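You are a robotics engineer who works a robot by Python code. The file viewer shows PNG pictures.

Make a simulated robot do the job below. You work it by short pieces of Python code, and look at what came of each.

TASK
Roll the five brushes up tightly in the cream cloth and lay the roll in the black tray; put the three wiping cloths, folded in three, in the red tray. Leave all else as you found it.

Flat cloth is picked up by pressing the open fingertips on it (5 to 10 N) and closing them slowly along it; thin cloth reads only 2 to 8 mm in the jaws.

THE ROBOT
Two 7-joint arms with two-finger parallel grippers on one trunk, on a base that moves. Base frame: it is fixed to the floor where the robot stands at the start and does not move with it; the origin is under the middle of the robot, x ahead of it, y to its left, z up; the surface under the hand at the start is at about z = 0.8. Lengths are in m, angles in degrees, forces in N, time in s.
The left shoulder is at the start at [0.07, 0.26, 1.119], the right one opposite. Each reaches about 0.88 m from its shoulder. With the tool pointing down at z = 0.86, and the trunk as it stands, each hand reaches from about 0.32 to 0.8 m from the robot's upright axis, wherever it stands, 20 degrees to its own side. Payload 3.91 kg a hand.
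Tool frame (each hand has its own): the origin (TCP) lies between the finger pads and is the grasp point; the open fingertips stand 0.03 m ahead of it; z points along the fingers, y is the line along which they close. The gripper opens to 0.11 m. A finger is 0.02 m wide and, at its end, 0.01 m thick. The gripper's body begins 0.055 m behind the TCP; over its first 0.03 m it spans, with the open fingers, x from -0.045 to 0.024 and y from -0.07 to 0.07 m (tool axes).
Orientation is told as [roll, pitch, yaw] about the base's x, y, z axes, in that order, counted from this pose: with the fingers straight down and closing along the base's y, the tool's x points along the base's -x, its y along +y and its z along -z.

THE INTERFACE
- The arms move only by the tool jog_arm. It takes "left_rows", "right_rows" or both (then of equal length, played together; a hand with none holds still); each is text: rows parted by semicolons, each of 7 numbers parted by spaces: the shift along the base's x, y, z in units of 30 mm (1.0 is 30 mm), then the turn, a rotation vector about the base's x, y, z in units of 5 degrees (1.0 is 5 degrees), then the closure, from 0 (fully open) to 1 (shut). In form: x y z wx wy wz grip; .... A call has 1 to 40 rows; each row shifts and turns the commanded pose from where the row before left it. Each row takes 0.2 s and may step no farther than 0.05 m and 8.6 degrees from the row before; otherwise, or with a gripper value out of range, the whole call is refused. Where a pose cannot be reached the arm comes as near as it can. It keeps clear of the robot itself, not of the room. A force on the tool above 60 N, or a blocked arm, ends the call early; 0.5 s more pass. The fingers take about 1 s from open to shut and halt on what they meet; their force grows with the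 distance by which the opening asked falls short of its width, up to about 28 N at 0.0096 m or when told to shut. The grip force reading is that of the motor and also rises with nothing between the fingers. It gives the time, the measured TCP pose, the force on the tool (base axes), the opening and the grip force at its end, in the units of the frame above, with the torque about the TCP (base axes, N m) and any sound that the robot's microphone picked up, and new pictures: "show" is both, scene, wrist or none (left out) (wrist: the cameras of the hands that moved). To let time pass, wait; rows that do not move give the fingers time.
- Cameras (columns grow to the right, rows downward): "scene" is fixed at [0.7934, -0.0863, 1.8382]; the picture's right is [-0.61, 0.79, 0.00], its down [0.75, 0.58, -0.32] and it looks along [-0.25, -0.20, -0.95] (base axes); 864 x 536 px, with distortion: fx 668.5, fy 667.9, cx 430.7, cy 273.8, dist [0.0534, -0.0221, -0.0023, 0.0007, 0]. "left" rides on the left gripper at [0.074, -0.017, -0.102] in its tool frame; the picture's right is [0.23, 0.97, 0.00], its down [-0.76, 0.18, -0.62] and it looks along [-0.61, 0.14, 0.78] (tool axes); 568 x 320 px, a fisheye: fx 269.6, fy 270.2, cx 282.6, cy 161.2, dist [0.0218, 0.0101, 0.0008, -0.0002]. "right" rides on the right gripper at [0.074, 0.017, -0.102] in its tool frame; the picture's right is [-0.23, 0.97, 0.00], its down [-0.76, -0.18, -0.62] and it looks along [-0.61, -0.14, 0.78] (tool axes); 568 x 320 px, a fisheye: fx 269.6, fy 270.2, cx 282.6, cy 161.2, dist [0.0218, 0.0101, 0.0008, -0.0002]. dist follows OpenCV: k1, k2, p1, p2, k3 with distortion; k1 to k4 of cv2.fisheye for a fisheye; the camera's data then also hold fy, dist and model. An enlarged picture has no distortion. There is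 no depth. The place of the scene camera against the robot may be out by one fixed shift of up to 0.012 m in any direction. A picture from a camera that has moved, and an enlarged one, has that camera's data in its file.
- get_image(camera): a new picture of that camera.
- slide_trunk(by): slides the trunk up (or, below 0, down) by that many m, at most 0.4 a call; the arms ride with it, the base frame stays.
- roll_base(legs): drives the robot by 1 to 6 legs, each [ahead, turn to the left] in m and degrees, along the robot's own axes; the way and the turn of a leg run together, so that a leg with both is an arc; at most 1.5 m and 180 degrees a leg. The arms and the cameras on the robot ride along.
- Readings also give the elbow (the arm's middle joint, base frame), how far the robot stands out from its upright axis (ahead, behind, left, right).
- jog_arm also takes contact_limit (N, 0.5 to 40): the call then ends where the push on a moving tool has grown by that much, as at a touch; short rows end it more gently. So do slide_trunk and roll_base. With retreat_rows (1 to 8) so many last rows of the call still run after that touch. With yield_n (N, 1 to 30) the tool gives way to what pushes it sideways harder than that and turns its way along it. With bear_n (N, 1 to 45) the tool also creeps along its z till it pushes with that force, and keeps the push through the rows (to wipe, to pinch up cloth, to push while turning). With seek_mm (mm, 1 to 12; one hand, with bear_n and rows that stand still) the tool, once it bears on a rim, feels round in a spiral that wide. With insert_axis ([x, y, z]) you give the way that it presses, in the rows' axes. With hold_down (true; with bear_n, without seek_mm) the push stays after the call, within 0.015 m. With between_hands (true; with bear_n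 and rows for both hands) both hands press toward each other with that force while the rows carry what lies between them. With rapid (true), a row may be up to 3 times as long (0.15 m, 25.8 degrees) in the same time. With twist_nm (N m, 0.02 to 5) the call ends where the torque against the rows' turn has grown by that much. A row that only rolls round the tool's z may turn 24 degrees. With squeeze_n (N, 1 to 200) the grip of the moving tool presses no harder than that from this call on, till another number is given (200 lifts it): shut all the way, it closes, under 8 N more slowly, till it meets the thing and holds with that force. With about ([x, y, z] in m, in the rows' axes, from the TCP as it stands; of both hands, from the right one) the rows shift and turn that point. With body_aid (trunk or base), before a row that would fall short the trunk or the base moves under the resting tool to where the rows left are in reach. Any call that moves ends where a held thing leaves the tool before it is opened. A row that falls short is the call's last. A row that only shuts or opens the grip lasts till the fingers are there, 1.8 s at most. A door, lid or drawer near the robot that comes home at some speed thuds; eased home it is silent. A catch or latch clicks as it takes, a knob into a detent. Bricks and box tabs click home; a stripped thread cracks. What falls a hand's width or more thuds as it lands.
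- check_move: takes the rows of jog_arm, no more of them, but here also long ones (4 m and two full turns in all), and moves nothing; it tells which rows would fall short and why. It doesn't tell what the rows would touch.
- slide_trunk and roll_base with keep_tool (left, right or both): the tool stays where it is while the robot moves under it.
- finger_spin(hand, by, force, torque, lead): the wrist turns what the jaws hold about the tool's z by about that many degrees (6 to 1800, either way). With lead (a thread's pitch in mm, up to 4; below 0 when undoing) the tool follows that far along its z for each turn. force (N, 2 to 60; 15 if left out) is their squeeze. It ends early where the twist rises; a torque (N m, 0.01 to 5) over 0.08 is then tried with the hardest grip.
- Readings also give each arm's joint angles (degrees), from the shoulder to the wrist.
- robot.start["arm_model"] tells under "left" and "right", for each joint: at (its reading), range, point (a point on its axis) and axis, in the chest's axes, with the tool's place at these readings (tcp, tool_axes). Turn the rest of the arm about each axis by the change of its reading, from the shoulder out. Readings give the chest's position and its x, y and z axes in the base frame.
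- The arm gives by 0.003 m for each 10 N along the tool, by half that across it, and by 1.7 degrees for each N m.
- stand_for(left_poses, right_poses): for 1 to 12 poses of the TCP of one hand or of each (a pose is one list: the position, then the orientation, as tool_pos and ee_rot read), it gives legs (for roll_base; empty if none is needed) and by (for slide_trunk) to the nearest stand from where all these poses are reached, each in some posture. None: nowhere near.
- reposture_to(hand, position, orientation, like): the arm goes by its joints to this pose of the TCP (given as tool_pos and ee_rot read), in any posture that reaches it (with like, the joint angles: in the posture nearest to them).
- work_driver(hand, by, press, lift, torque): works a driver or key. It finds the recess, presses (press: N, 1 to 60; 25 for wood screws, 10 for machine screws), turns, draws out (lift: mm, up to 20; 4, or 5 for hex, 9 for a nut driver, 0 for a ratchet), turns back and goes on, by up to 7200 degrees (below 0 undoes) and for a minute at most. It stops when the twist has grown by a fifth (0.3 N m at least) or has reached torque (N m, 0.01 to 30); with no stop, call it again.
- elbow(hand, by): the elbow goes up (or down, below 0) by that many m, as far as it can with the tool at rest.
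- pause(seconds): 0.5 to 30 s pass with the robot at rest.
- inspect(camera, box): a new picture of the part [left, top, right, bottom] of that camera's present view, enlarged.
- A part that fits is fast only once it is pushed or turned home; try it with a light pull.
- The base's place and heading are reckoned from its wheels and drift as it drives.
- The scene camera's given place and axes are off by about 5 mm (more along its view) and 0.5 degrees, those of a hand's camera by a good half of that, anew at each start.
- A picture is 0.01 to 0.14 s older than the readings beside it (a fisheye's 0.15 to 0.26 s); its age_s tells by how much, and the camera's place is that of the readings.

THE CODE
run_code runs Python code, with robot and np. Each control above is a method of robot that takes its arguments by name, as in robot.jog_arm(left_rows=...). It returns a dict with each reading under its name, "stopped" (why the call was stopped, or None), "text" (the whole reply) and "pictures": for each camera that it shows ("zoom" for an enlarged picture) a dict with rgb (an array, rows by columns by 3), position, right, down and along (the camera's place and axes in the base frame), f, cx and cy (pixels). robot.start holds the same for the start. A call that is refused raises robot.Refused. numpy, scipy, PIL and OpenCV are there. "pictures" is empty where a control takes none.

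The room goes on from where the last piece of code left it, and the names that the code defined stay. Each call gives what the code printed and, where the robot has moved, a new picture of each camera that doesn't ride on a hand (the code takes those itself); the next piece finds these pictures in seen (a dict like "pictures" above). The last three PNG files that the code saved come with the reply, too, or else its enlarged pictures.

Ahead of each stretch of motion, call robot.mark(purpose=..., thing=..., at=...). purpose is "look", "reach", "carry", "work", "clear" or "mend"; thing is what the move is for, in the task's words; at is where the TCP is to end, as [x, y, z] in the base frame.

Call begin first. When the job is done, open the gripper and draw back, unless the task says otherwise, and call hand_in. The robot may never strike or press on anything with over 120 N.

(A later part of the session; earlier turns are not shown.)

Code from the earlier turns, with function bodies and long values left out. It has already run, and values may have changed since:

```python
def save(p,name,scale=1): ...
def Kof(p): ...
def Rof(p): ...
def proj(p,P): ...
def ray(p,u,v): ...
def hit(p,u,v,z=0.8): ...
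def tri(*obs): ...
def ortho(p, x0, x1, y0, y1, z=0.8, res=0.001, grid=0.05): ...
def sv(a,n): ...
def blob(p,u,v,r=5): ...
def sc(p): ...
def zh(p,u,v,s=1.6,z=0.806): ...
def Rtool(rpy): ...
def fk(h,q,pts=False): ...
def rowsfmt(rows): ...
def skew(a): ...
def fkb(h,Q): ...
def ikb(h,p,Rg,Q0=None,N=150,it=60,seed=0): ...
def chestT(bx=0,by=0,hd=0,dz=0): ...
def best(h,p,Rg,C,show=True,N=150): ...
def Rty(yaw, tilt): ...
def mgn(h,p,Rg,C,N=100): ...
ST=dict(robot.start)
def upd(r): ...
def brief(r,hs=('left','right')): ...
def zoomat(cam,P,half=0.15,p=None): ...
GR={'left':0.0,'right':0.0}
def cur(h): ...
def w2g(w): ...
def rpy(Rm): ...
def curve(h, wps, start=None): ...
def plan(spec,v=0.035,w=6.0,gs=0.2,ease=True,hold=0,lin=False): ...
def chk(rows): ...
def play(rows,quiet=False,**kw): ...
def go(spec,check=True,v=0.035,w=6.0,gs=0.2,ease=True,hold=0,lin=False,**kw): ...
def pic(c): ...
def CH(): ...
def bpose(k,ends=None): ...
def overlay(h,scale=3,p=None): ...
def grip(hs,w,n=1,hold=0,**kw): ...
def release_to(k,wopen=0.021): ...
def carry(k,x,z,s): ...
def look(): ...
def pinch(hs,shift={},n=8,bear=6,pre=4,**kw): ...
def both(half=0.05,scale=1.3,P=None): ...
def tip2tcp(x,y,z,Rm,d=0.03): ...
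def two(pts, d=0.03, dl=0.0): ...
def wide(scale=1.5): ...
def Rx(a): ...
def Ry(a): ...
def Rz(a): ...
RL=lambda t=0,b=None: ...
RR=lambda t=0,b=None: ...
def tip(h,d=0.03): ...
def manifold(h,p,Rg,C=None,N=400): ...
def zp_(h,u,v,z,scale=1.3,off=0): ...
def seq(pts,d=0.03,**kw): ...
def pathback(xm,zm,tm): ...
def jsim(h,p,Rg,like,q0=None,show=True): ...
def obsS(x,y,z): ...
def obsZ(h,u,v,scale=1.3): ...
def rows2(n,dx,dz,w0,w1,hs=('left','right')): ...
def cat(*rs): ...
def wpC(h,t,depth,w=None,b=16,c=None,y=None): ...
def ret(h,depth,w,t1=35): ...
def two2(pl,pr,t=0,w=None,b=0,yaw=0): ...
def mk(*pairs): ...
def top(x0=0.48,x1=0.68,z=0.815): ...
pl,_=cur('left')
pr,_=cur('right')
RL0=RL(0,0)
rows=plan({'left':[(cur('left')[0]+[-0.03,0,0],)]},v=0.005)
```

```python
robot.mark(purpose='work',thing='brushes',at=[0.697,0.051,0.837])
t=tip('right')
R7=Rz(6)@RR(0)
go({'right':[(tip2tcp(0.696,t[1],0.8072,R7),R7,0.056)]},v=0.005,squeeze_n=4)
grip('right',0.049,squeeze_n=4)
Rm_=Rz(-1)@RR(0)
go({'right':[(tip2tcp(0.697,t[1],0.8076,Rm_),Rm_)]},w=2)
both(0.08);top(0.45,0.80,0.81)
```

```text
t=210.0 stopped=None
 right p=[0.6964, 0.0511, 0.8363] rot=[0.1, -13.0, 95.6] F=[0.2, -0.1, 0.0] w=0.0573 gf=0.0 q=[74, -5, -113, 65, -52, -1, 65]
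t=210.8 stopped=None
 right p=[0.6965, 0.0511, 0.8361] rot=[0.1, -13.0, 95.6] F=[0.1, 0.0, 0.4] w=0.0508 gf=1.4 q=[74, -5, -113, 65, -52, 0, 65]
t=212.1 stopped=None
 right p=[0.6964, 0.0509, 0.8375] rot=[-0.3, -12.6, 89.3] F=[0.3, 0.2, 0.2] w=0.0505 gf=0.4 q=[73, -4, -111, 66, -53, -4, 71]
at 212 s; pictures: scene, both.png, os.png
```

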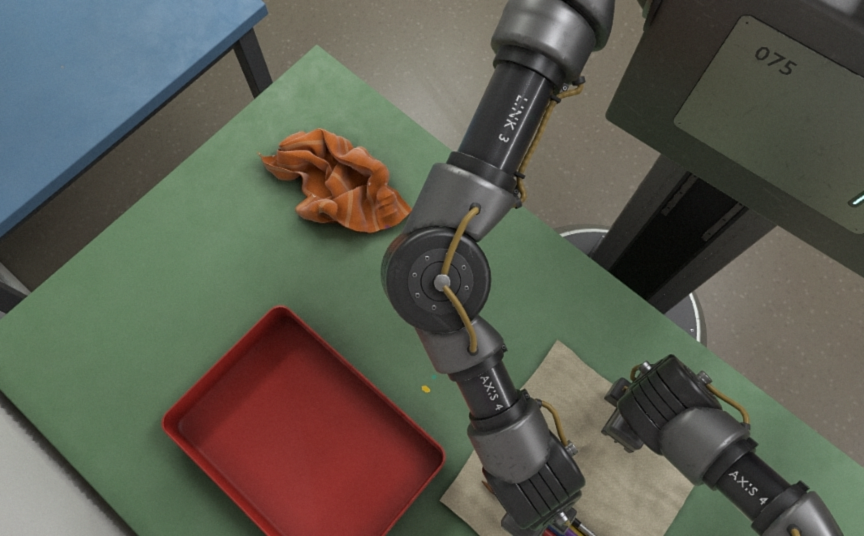

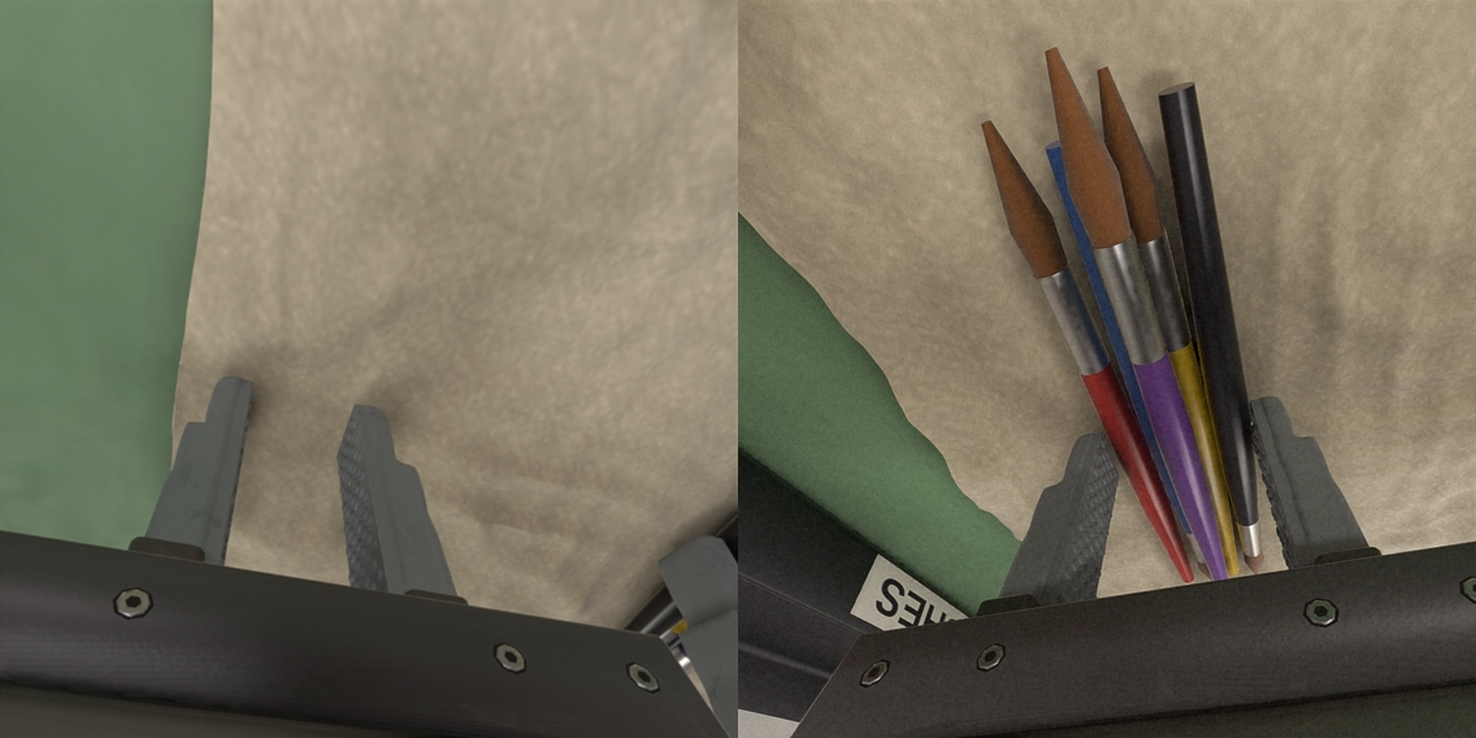

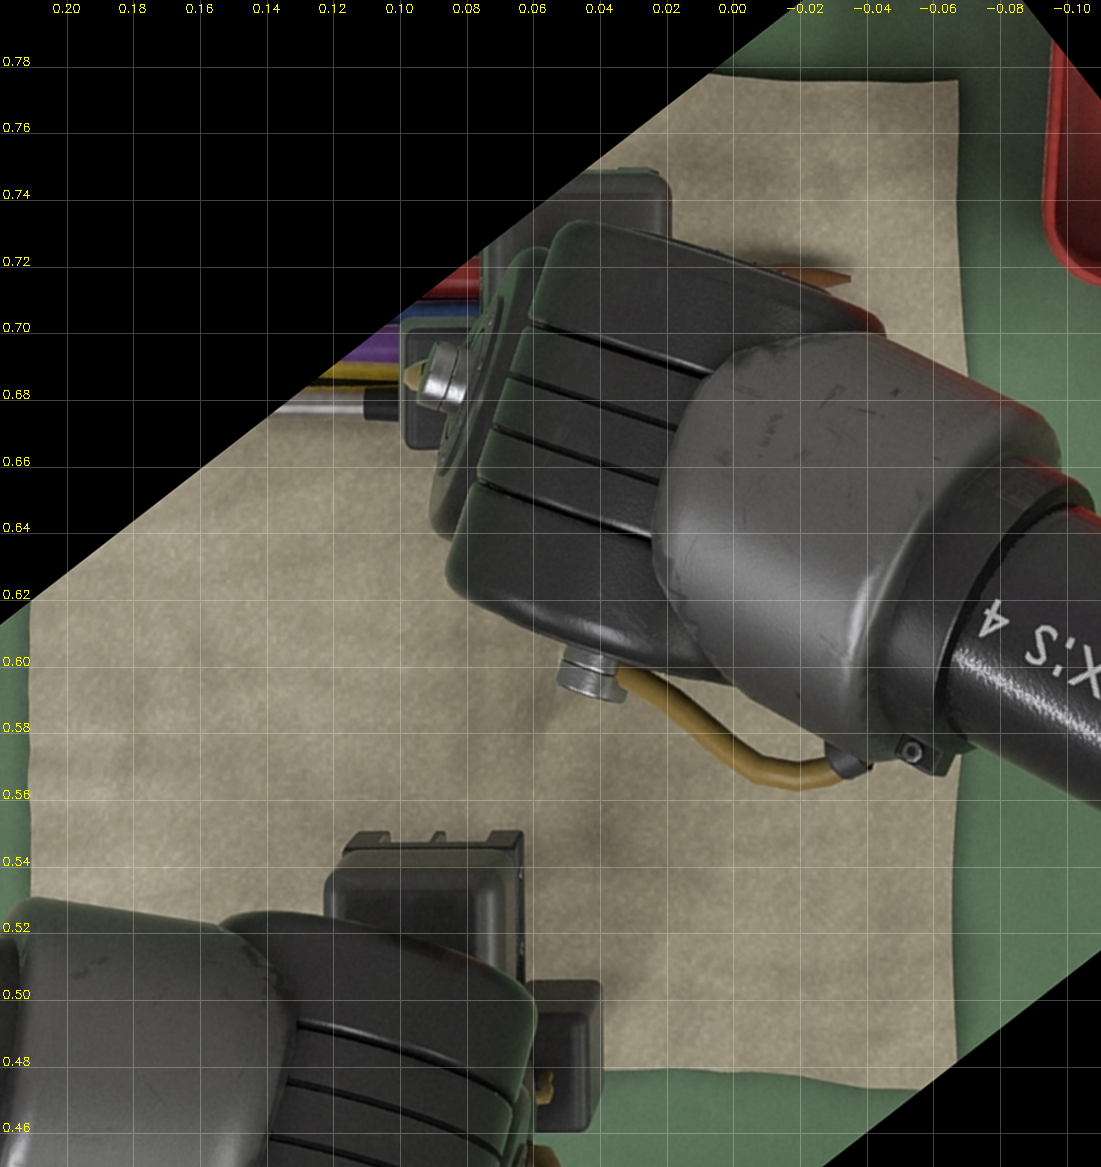

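```python
robot.mark(purpose='clear',thing='brushes',at=[0.715,-0.047,0.87])
grip('right',0.062,quiet=True,squeeze_n=200)
go({'right':[(tip2tcp(0.697,0.054,0.845,RR(0)),),(tip2tcp(0.713,-0.047,0.84,RR(0,0)),RR(0,0),0.026)]},v=0.025)
robot.mark(purpose='work',thing='cream cloth',at=[0.46,0.075,0.832])
rows=plan({'left':[(cur('left')[0]+[-0.055,0,0],)]},v=0.008)
print(chk(rows));play(rows,bear_n=4)
robot.mark(purpose='reach',thing='cream cloth',at=[0.713,0.185,0.835])
go({'left':[(tip2tcp(0.465,0.08,0.835,RL0),),(tip2tcp(0.60,0.16,0.86,RL0),),(tip2tcp(0.713,0.187,0.84,RL0),None,0.026)]},v=0.035)
def pair(x0,x1,z=0.803,res=0.0003):
    yl=ST['left_tool_pos'][1];yr=ST['right_tool_pos'][1]
    sv(np.hstack([ortho(pic('left'),x0,x1,yl-0.11,yl+0.07,z=z,res=res,grid=0.02),ortho(pic('right'),x0,x1,yr-0.07,yr+0.11,z=z,res=res,grid=0.02)]),'o.png')
pair(0.58,0.78)
```

```text
t=214.6 stopped=None
 right p=[0.7128, -0.0468, 0.87] rot=[0.1, -0.2, 90.0] F=[0.0, -0.2, 0.1] w=0.0257 gf=0.1 q=[80, 2, -114, 73, -64, -3, 73]
every row is in reach
t=216.8 stopped=None
 left p=[0.4614, 0.075, 0.8312] rot=[0.2, -0.1, -90.1] F=[1.1, -0.2, 3.7] w=0.0295 gf=0.0 q=[67, 3, -119, 118, -73, -34, 115]
t=219.5 stopped=None
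 left p=[0.7127, 0.1875, 0.869] rot=[-0.1, -0.2, -90.2] F=[-0.1, -0.1, 0.1] w=0.0267 gf=0.0 q=[81, 21, -115, 86, -61, -6, 65]
at 220 s; pictures: scene, o.png
```

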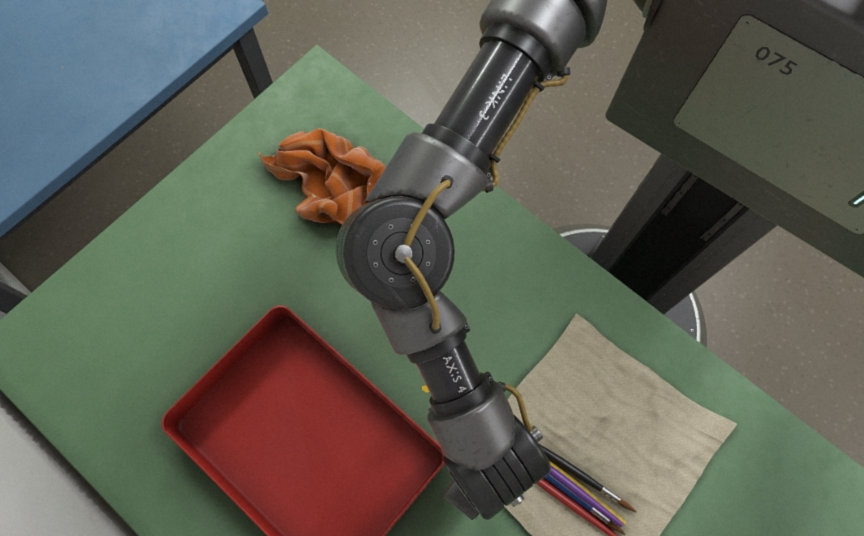

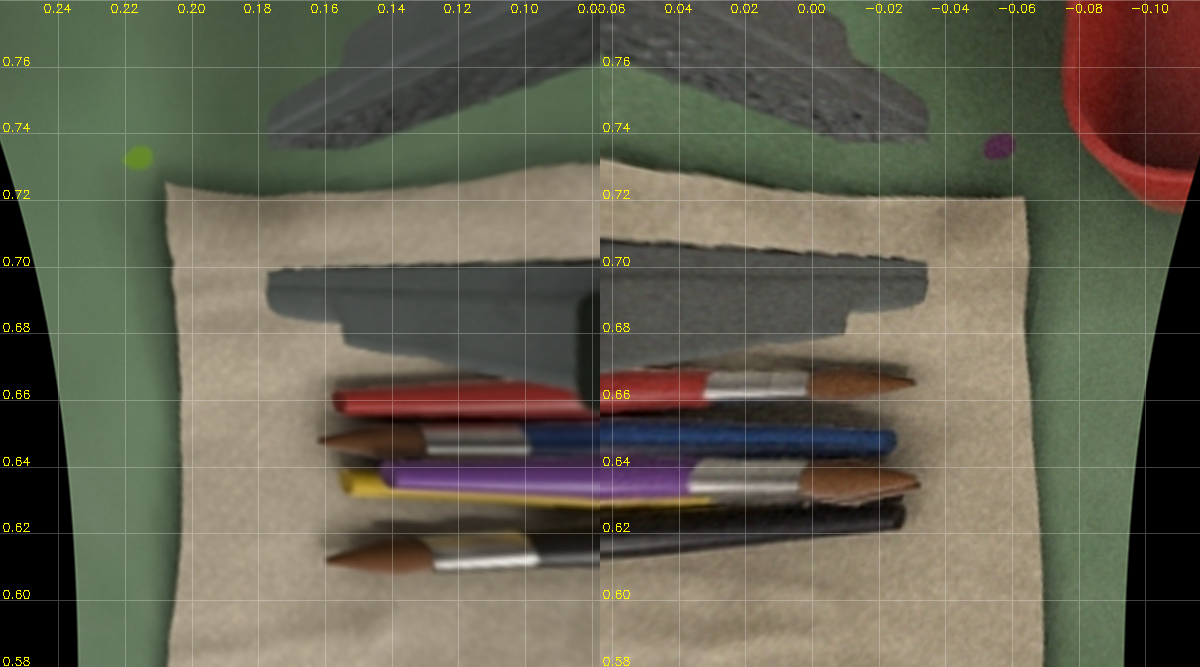

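```python
import time
wide(1.5)
both(0.12)
```

```text
at 220 s; pictures: wide.png, both.png
```

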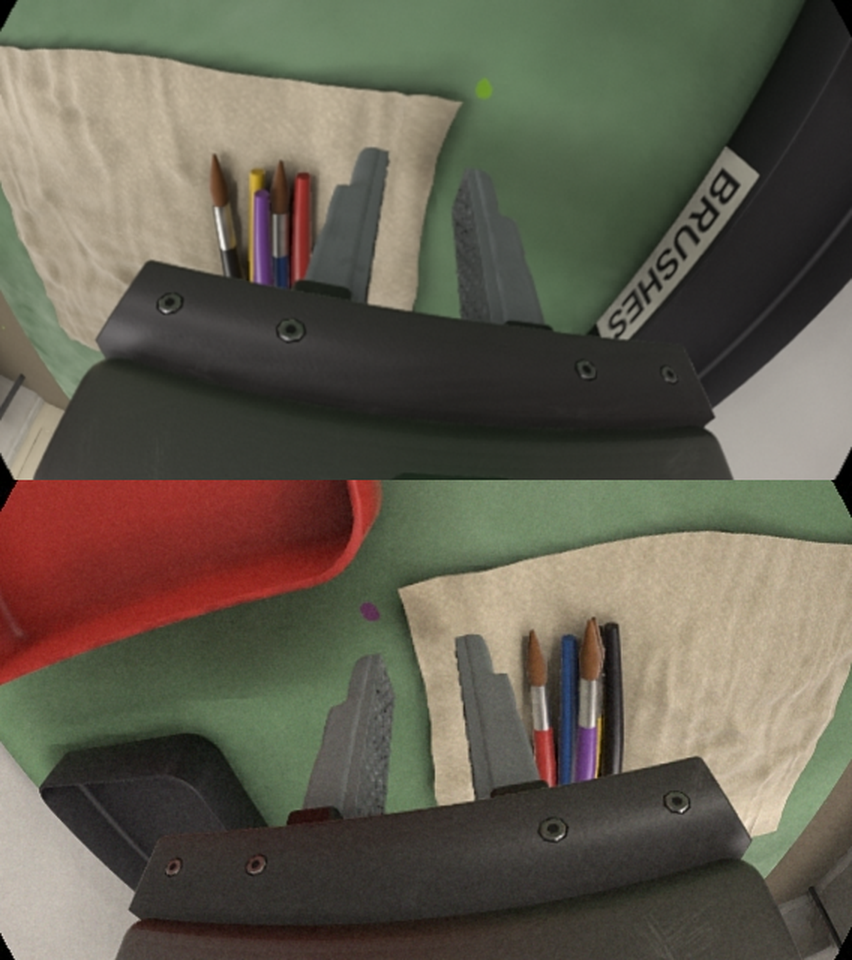

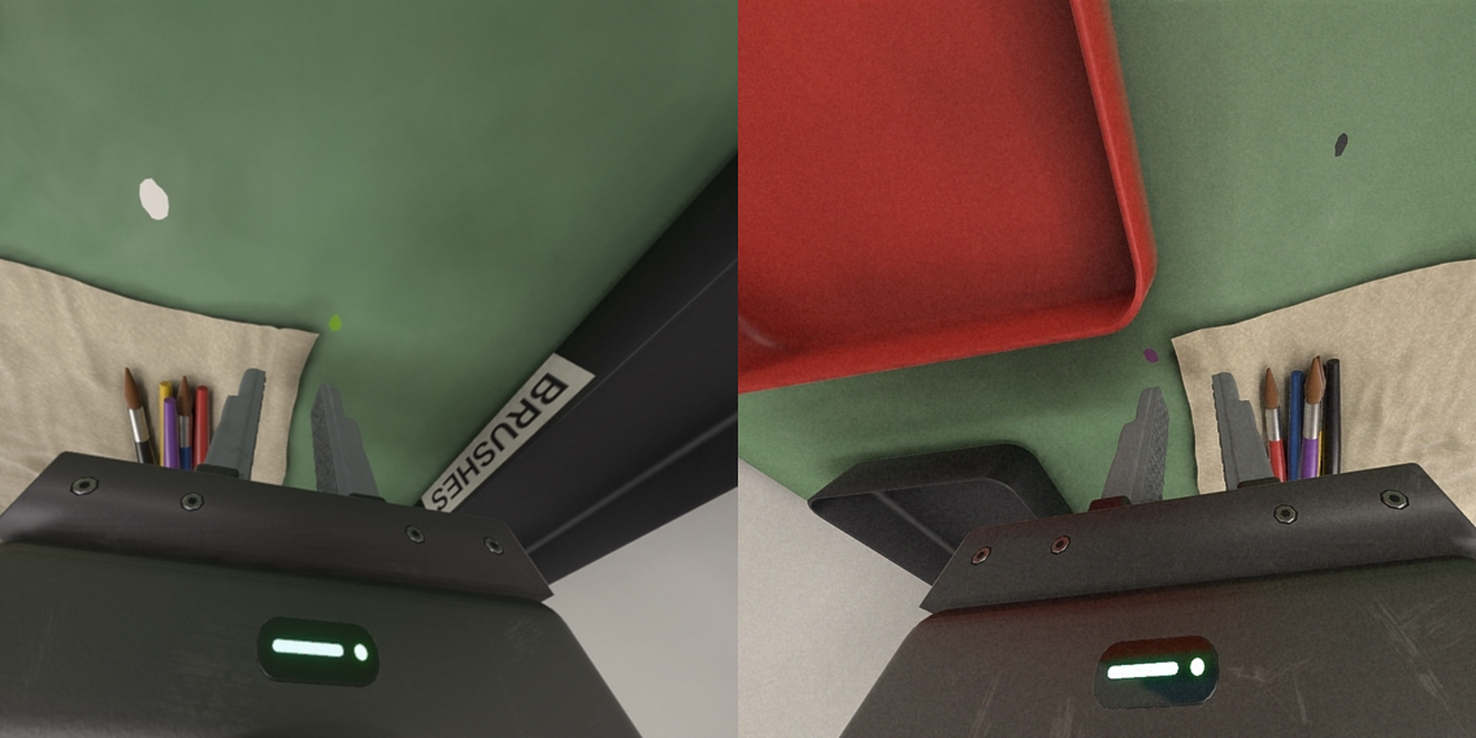

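```python
pair(0.58,0.76)
s=pic('scene'); save(s,'s.png',1.5)
print({k:ST[k] for k in ST if k not in('pictures','text')})
```

```text
{'stopped': None, 't': 219.5, 'left_tool_pos': [0.7127, 0.1875, 0.869], 'left_ee_rot': [-0.1, -0.2, -90.2], 'left_ft_force': [-0.1, -0.1, 0.1], 'left_torque': [0.01, -0.02, 0.0], 'left_width': 0.0267, 'left_finger_force': 0.0, 'left_joint angles': [81.2, 21.0, -114.9, 86.1, -61.4, -6.2, 65.1], 'left_elbow': [0.619, 0.369, 1.25], 'right_tool_pos': [0.7132, -0.0464, 0.8699], 'right_ee_rot': [0.1, -0.2, 90.0], 'right_ft_force': [0.1, -0.1, 0.1], 'right_torque': [0.02, 0.03, -0.01], 'right_width': 0.0257, 'right_finger_force': 0.0, 'right_joint angles': [79.8, 1.4, -113.5, 73.1, -64.3, -3.0, 73.1], 'right_elbow': [0.632, -0.241, 1.239], 'trunk travel left (down, up)': [-0.828, 0.112], 'robot x, y, heading': [0.192, -0.0032, -0.2], 'stands out': [0.59, 0.28, 0.45, 0.33], 'chest position': [0.1916, -0.0, 1.3184], 'chest axes': [[1.0, -0.0008, -0.0002], [0.0008, 1.0, -0.0002], [0.0002, 0.0002, 1.0]], 'arm_model': {'left': {'at': [145.42, -8.59, -131.13, 99.35, -30.37, 46.7, -156.98], 'range': [[-66.0, 170.0], [-23.0, 147.0], [-147.0, 147.0], [2.0, 144.0], [-84.0, 84.0], [-115.0, 115.0], [-172.0, 172.0]], 'point': [[0.0699, 0.1881, 0.0], [0.0699, 0.2605, 0.0], [0.1336, 0.2435, 0.0924], [0.297, 0.1809, 0.2936], [0.4048, 0.0077, 0.1788], [0.4568, -0.0144, 0.1257], [0.4567, -0.0144, 0.0707]], 'axis': [[0.0, -1.0, 0.0003], [-0.8234, 0.0002, 0.5675], [-0.5611, 0.1492, -0.8142], [0.6759, 0.6503, -0.3467], [-0.6313, 0.2683, -0.7276], [0.391, 0.9204, 0.0001], [0.0002, -0.0002, 1.0]], 'slides': [False, False, False, False, False, False, False], 'tcp': [0.4567, -0.0144, -0.0643], 'tool_axes': [[-1.0, -0.0001, 0.0002], [-0.0001, 1.0, 0.0002], [-0.0002, 0.0002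, -1.0]]}, 'right': {'at': [-15.47, 116.16, 9.67, 120.58, -70.56, 17.77, 129.34], 'range': [[-66.0, 170.0], [-23.0, 147.0], [-147.0, 147.0], [2.0, 144.0], [-84.0, 84.0], [-115.0, 115.0], [-172.0, 172.0]], 'point': [[0.0699, -0.1875, 0.0001], [0.0699, -0.2598, 0.0002], [0.0832, -0.3617, 0.0484], [0.1451, -0.5971, 0.1574], [0.3478, -0.4992, 0.0932], [0.3628, -0.5176, 0.0194], [0.3628, -0.5176, -0.0356]], 'axis': [[0.0, -1.0, 0.0003], [-0.9638, 0.0001, 0.2667], [0.1176, -0.8974, 0.4252], [0.0741, 0.4349, 0.8974], [0.605, -0.735, 0.3062], [0.7722, 0.6354, -0.0008], [0.0001, -0.0014, -1.0]], 'slides': [False, False, False, False, False, False, False], 'tcp': [0.3629, -0.5178, -0.1706], 'tool_axes': [[-1.0, -0.0018, -0.0001], [-0.0018, 1.0, -0.0014], [0.0001, -0.0014, -1.0]]}}, "left joints allow a turn about the tool's z of": [250.0, -110.0], 'stopped in row 7 (left hand)': "the force on the tool changed by as much as was asked; the commanded pose now lies on the row's line, as far along as the tool got", "right joints allow a turn about the tool's z of": [110.0, -260.0], 'left_mean force': [0.81, -0.1, 3.28], 'right_mean force': [0.23, 0.13, 0.12], 'stops so far': 1, 'stopped in row 8 (left hand)': 'the arm was blocked (arm near the other arm); the commanded pose is now the measured one', 'stopped in row 1 (left hand)': 'the held thing left the tool; the commanded pose is now the measured one'}
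at 220 s; pictures: o.png, s.png
```

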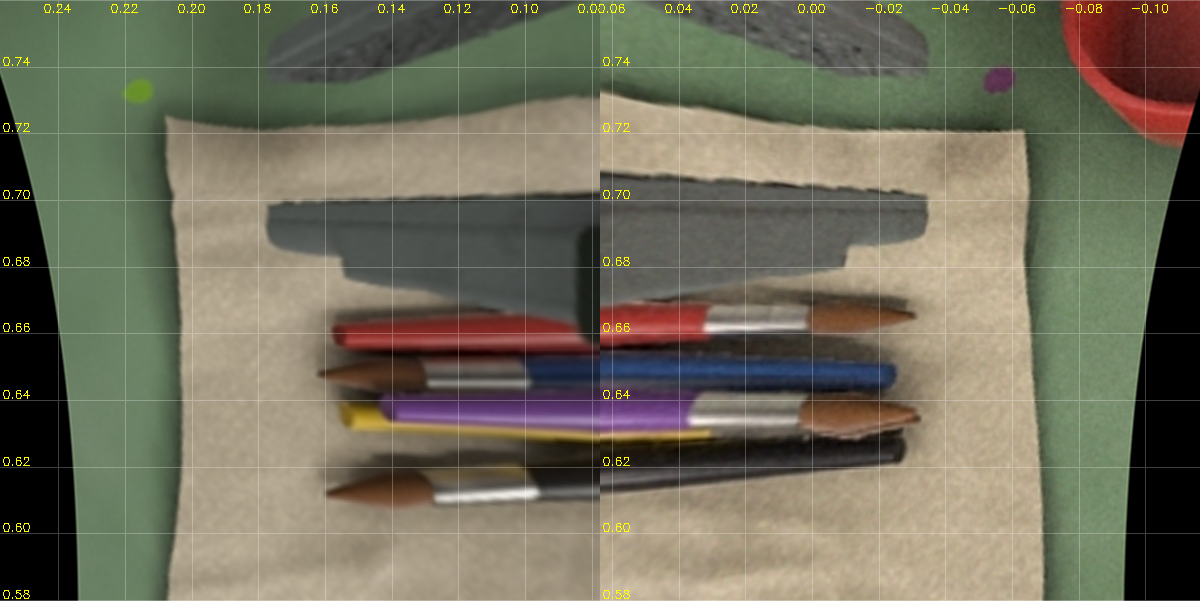

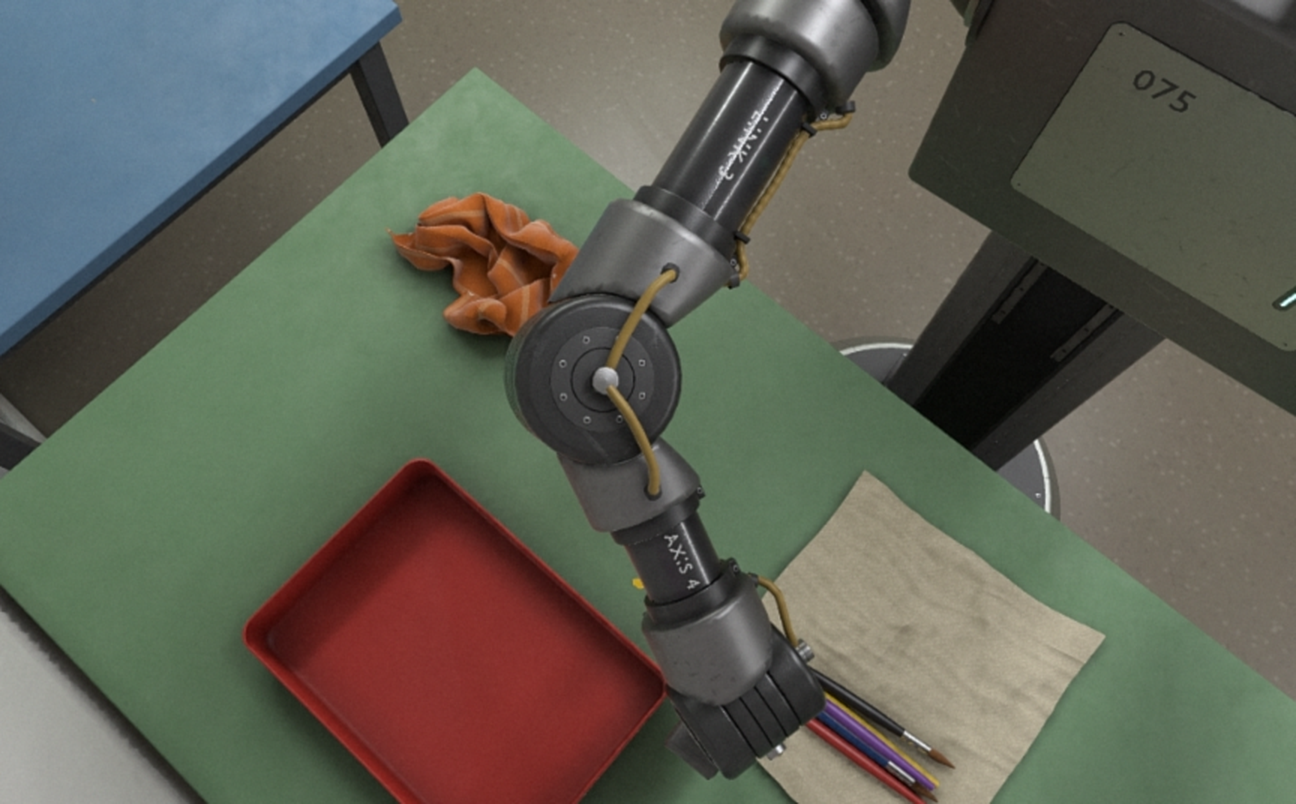

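```python
BETA=0; YL=0.188; YR=-0.046
robot.mark(purpose='reach',thing='cream cloth, far corners',at=[0.7145,YL,0.832])
r=go({'left':[([0.7147,YL,0.8345],RL(0),0.026)],'right':[([0.7138,YR,0.8345],RR(0),0.026)]},v=0.02)
r=pinch(['left','right'],{h:[-0.011,0,0] for h in('left','right')},n=7,squeeze_n=200)
both(0.05)
```

```text
t=220.4 stopped=None
 left p=[0.7143, 0.1879, 0.8342] rot=[0.3, 0.2, -89.7] F=[-0.1, -0.1, 0.1] w=0.0267 gf=0.0 q=[77, 20, -116, 81, -59, -8, 62]
 right p=[0.714, -0.0467, 0.8343] rot=[0.1, -0.2, 90.0] F=[0.2, -0.2, -0.1] w=0.0257 gf=0.1 q=[76, 0, -115, 67, -61, -4, 70]
t=223.3 stopped=None
 left p=[0.7036, 0.187, 0.831] rot=[0.3, 0.1, -89.6] F=[1.1, -0.6, 5.1] w=0.0019 gf=12.8 q=[77, 20, -116, 83, -59, -9, 64]
 right p=[0.7025, -0.0455, 0.8315] rot=[0.0, -0.2, 90.1] F=[0.9, 0.7, 5.8] w=0.0019 gf=10.6 q=[76, 0, -115, 70, -62, -5, 71]
at 223 s; pictures: scene, both.png
```

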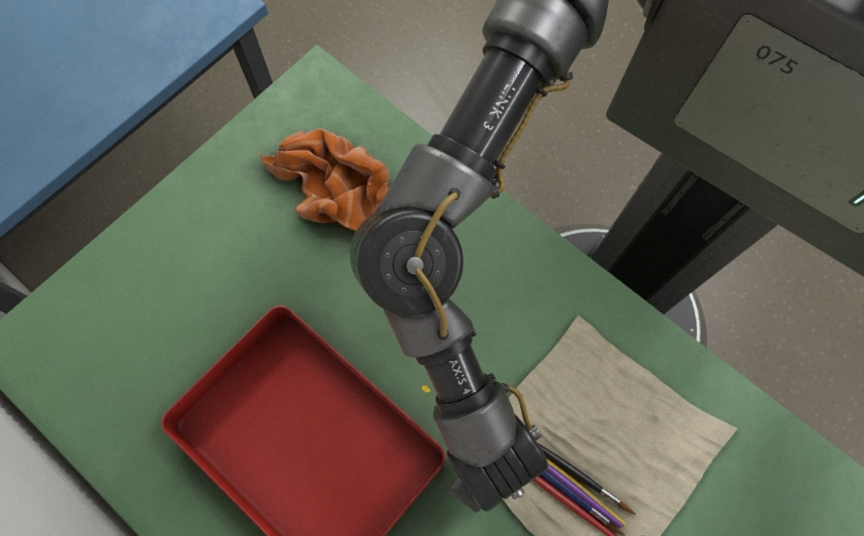

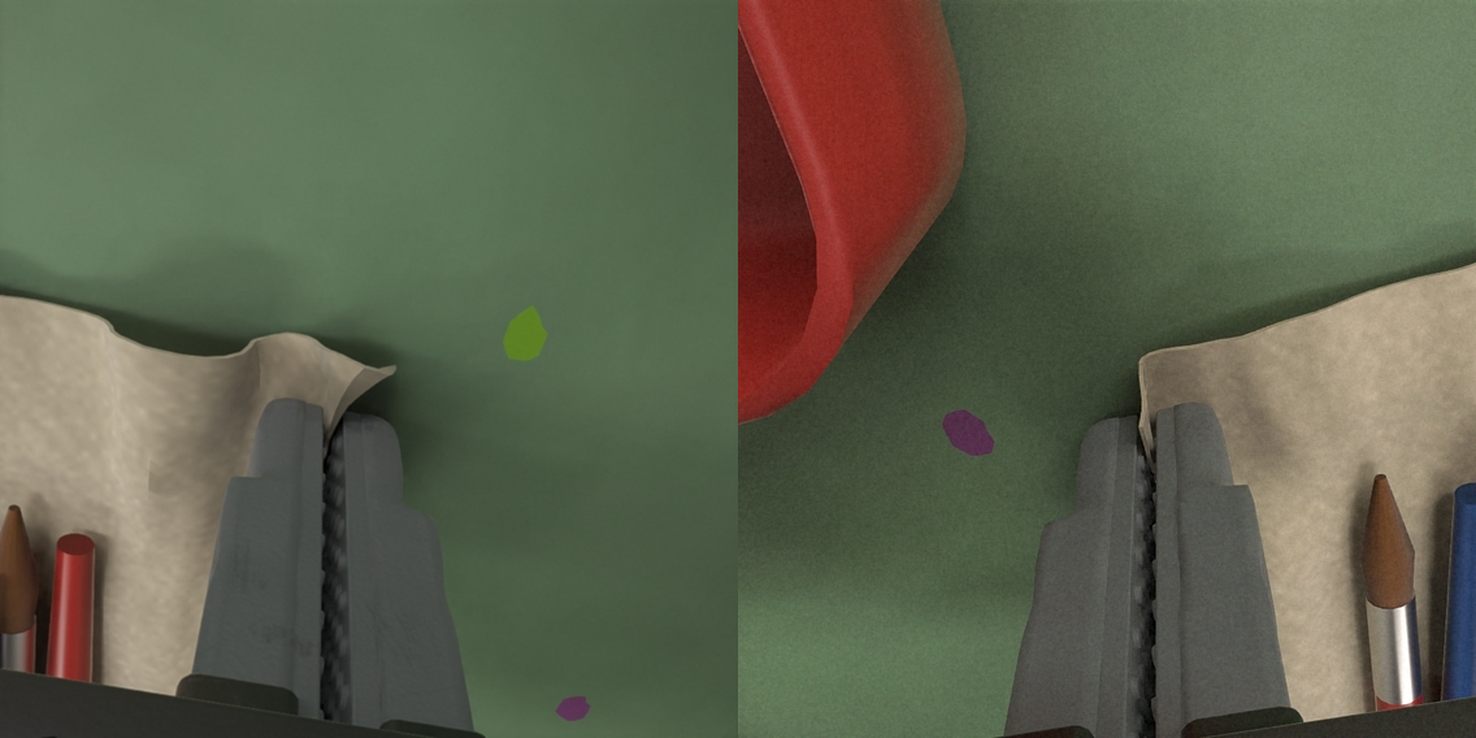

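```python
YL=0.1882; YR=-0.0467
robot.mark(purpose='work',thing='cream cloth, fold short flap over the brushes',at=[0.62,YL,0.863])
r=seq([(0.698,0.820,-4),(0.678,0.838,-16),(0.655,0.841,-26),(0.637,0.839,-32)],v=0.010,w=3.5)
both(0.07); top(0.56,0.72)
```

```text
t=226.1 stopped=None
 left p=[0.6204, 0.189, 0.8621] rot=[32.1, 0.1, -90.2] F=[-0.1, -0.6, 0.0] w=0.0019 gf=12.1 q=[73, 24, -122, 119, -64, -64, 93]
 right p=[0.6215, -0.0475, 0.8624] rot=[-32.0, 0.2, 89.8] F=[0.1, 0.4, 0.1] w=0.0019 gf=10.5 q=[76, -5, -126, 106, -76, -51, 120]
at 226 s; pictures: scene, both.png, os.png
```

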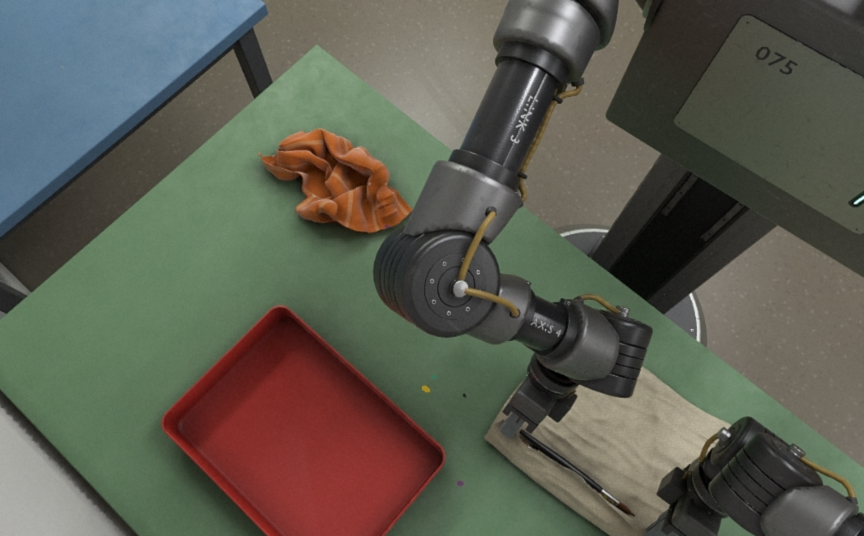

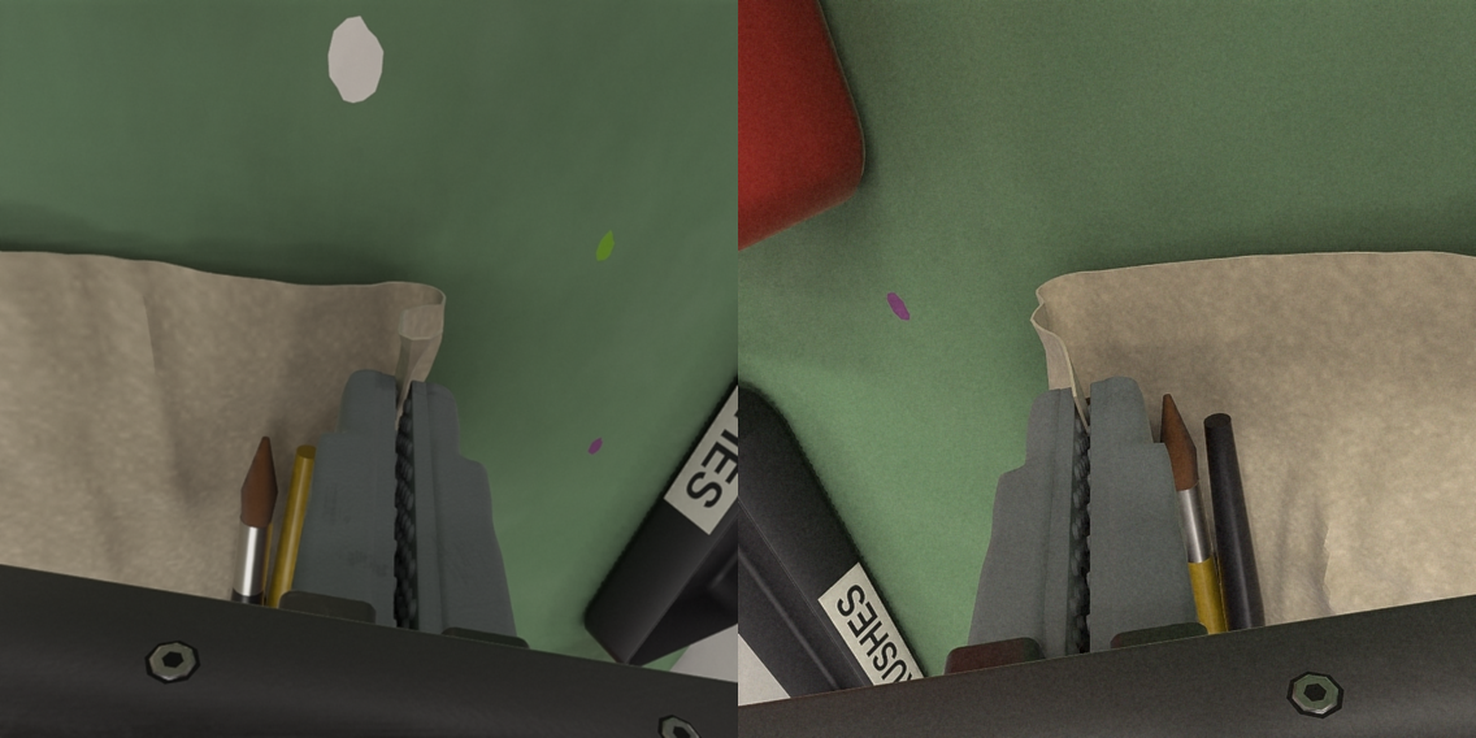

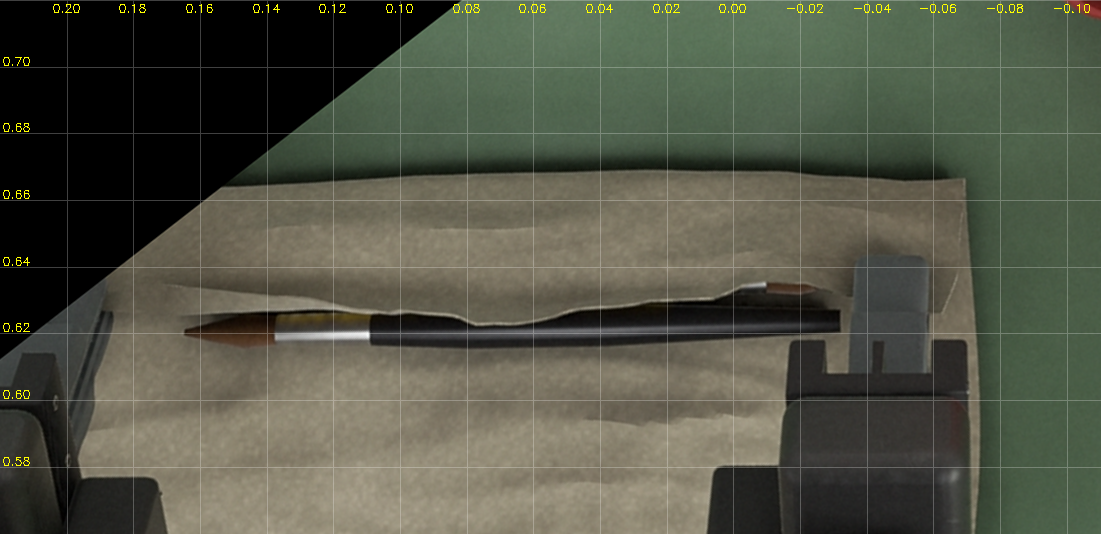

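```python
r=seq([(0.626,0.837,-34),(0.617,0.833,-35)],v=0.006,w=3.5)
both(0.07); top(0.56,0.72)
```

```text
t=227.8 stopped=None
 left p=[0.6004, 0.1876, 0.8575] rot=[34.7, 0.1, -89.8] F=[-0.3, -0.3, 0.2] w=0.0019 gf=12.7 q=[70, 20, -123, 121, -78, -70, 111]
 right p=[0.5994, -0.0466, 0.8578] rot=[-35.1, -0.3, 89.9] F=[0.4, 0.3, 0.3] w=0.0019 gf=10.4 q=[76, -12, -132, 108, -82, -54, 135]
at 228 s; pictures: scene, both.png, os.png
```

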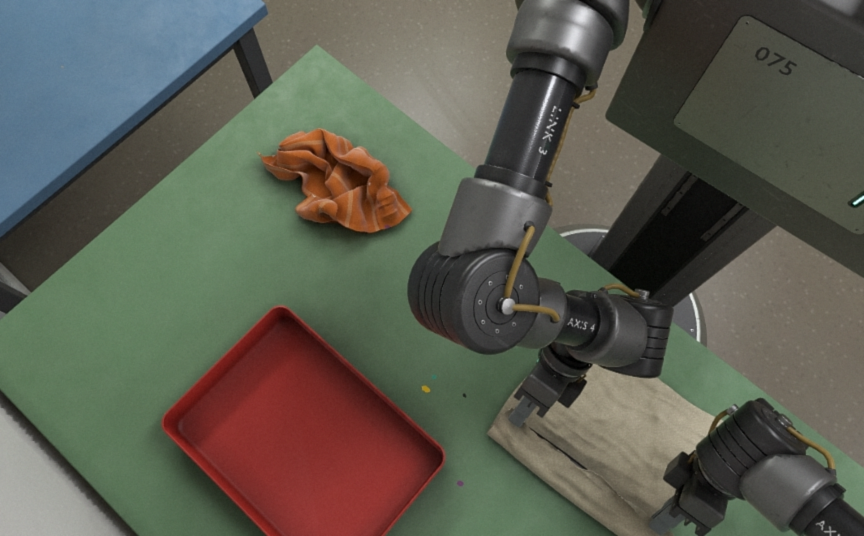

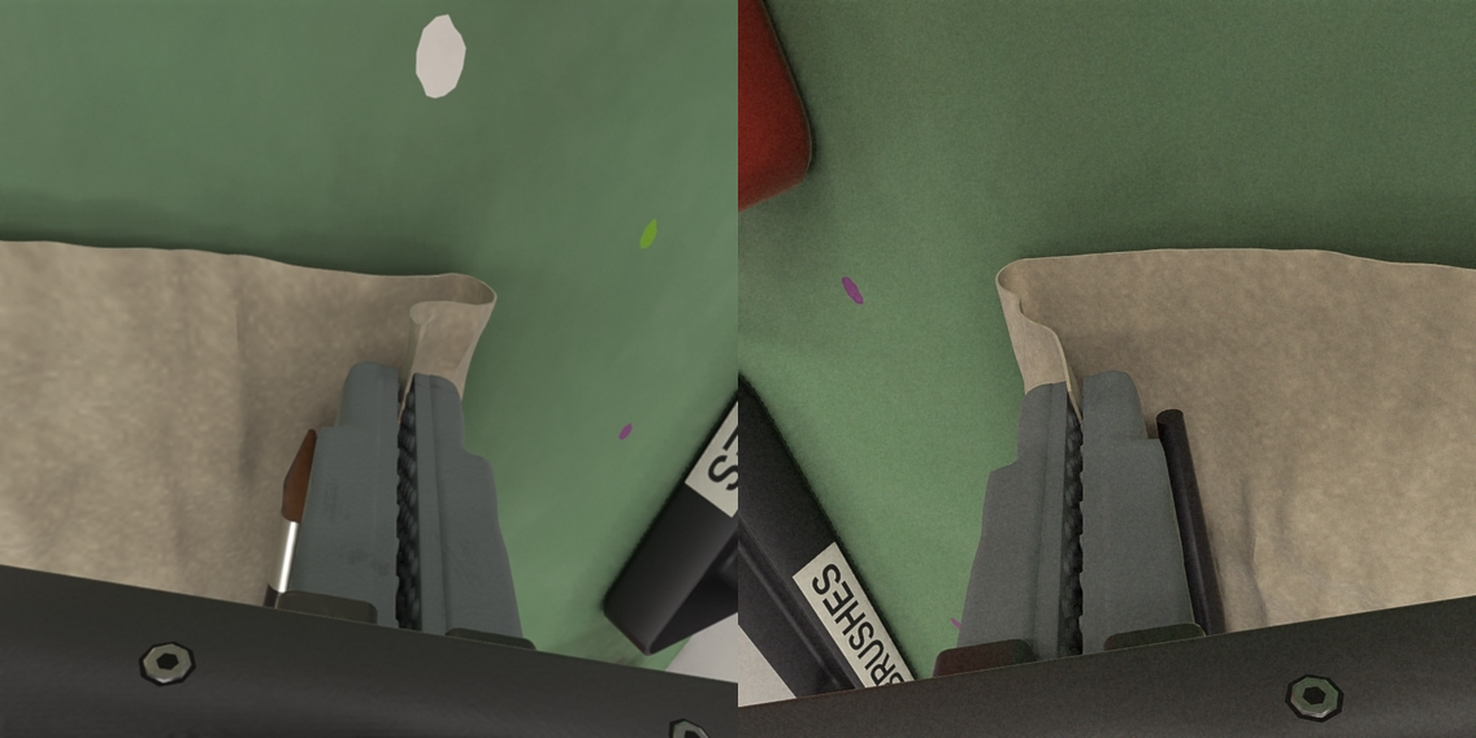

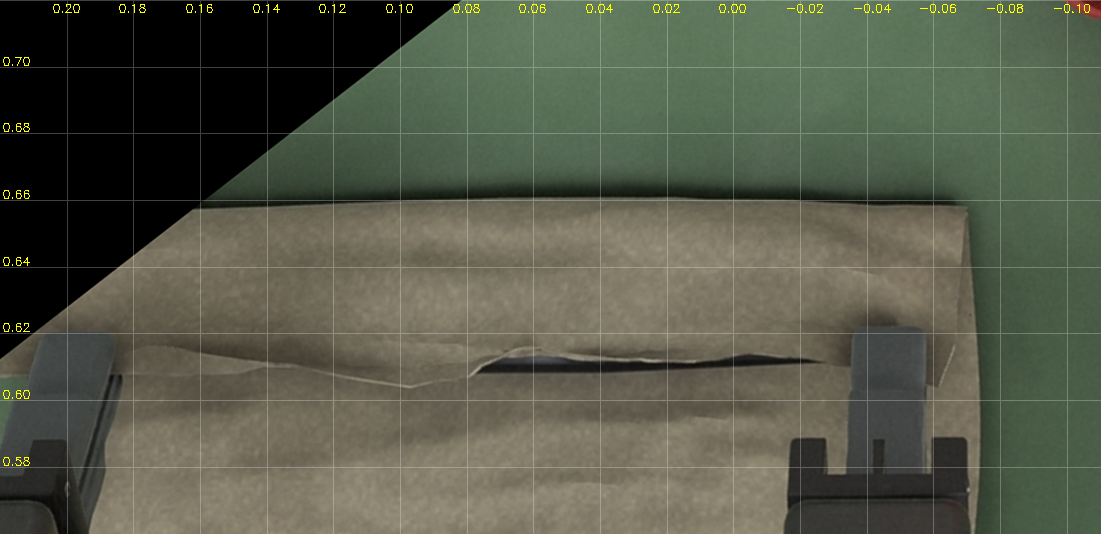

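```python
r=seq([(0.607,0.827,-33),(0.601,0.819,-30)],v=0.006,w=3.5)
both(0.07); top(0.56,0.72)
```

```text
t=229.3 stopped=None
 left p=[0.5859, 0.1883, 0.8451] rot=[29.9, -0.3, -90.1] F=[-0.2, -0.4, 0.1] w=0.0019 gf=12.0 q=[69, 23, -123, 121, -68, -66, 99]
 right p=[0.5864, -0.0466, 0.845] rot=[-30.2, 0.1, 89.9] F=[0.3, 0.3, 0.2] w=0.0019 gf=9.9 q=[75, -10, -131, 108, -77, -51, 128]
at 229 s; pictures: scene, both.png, os.png
```

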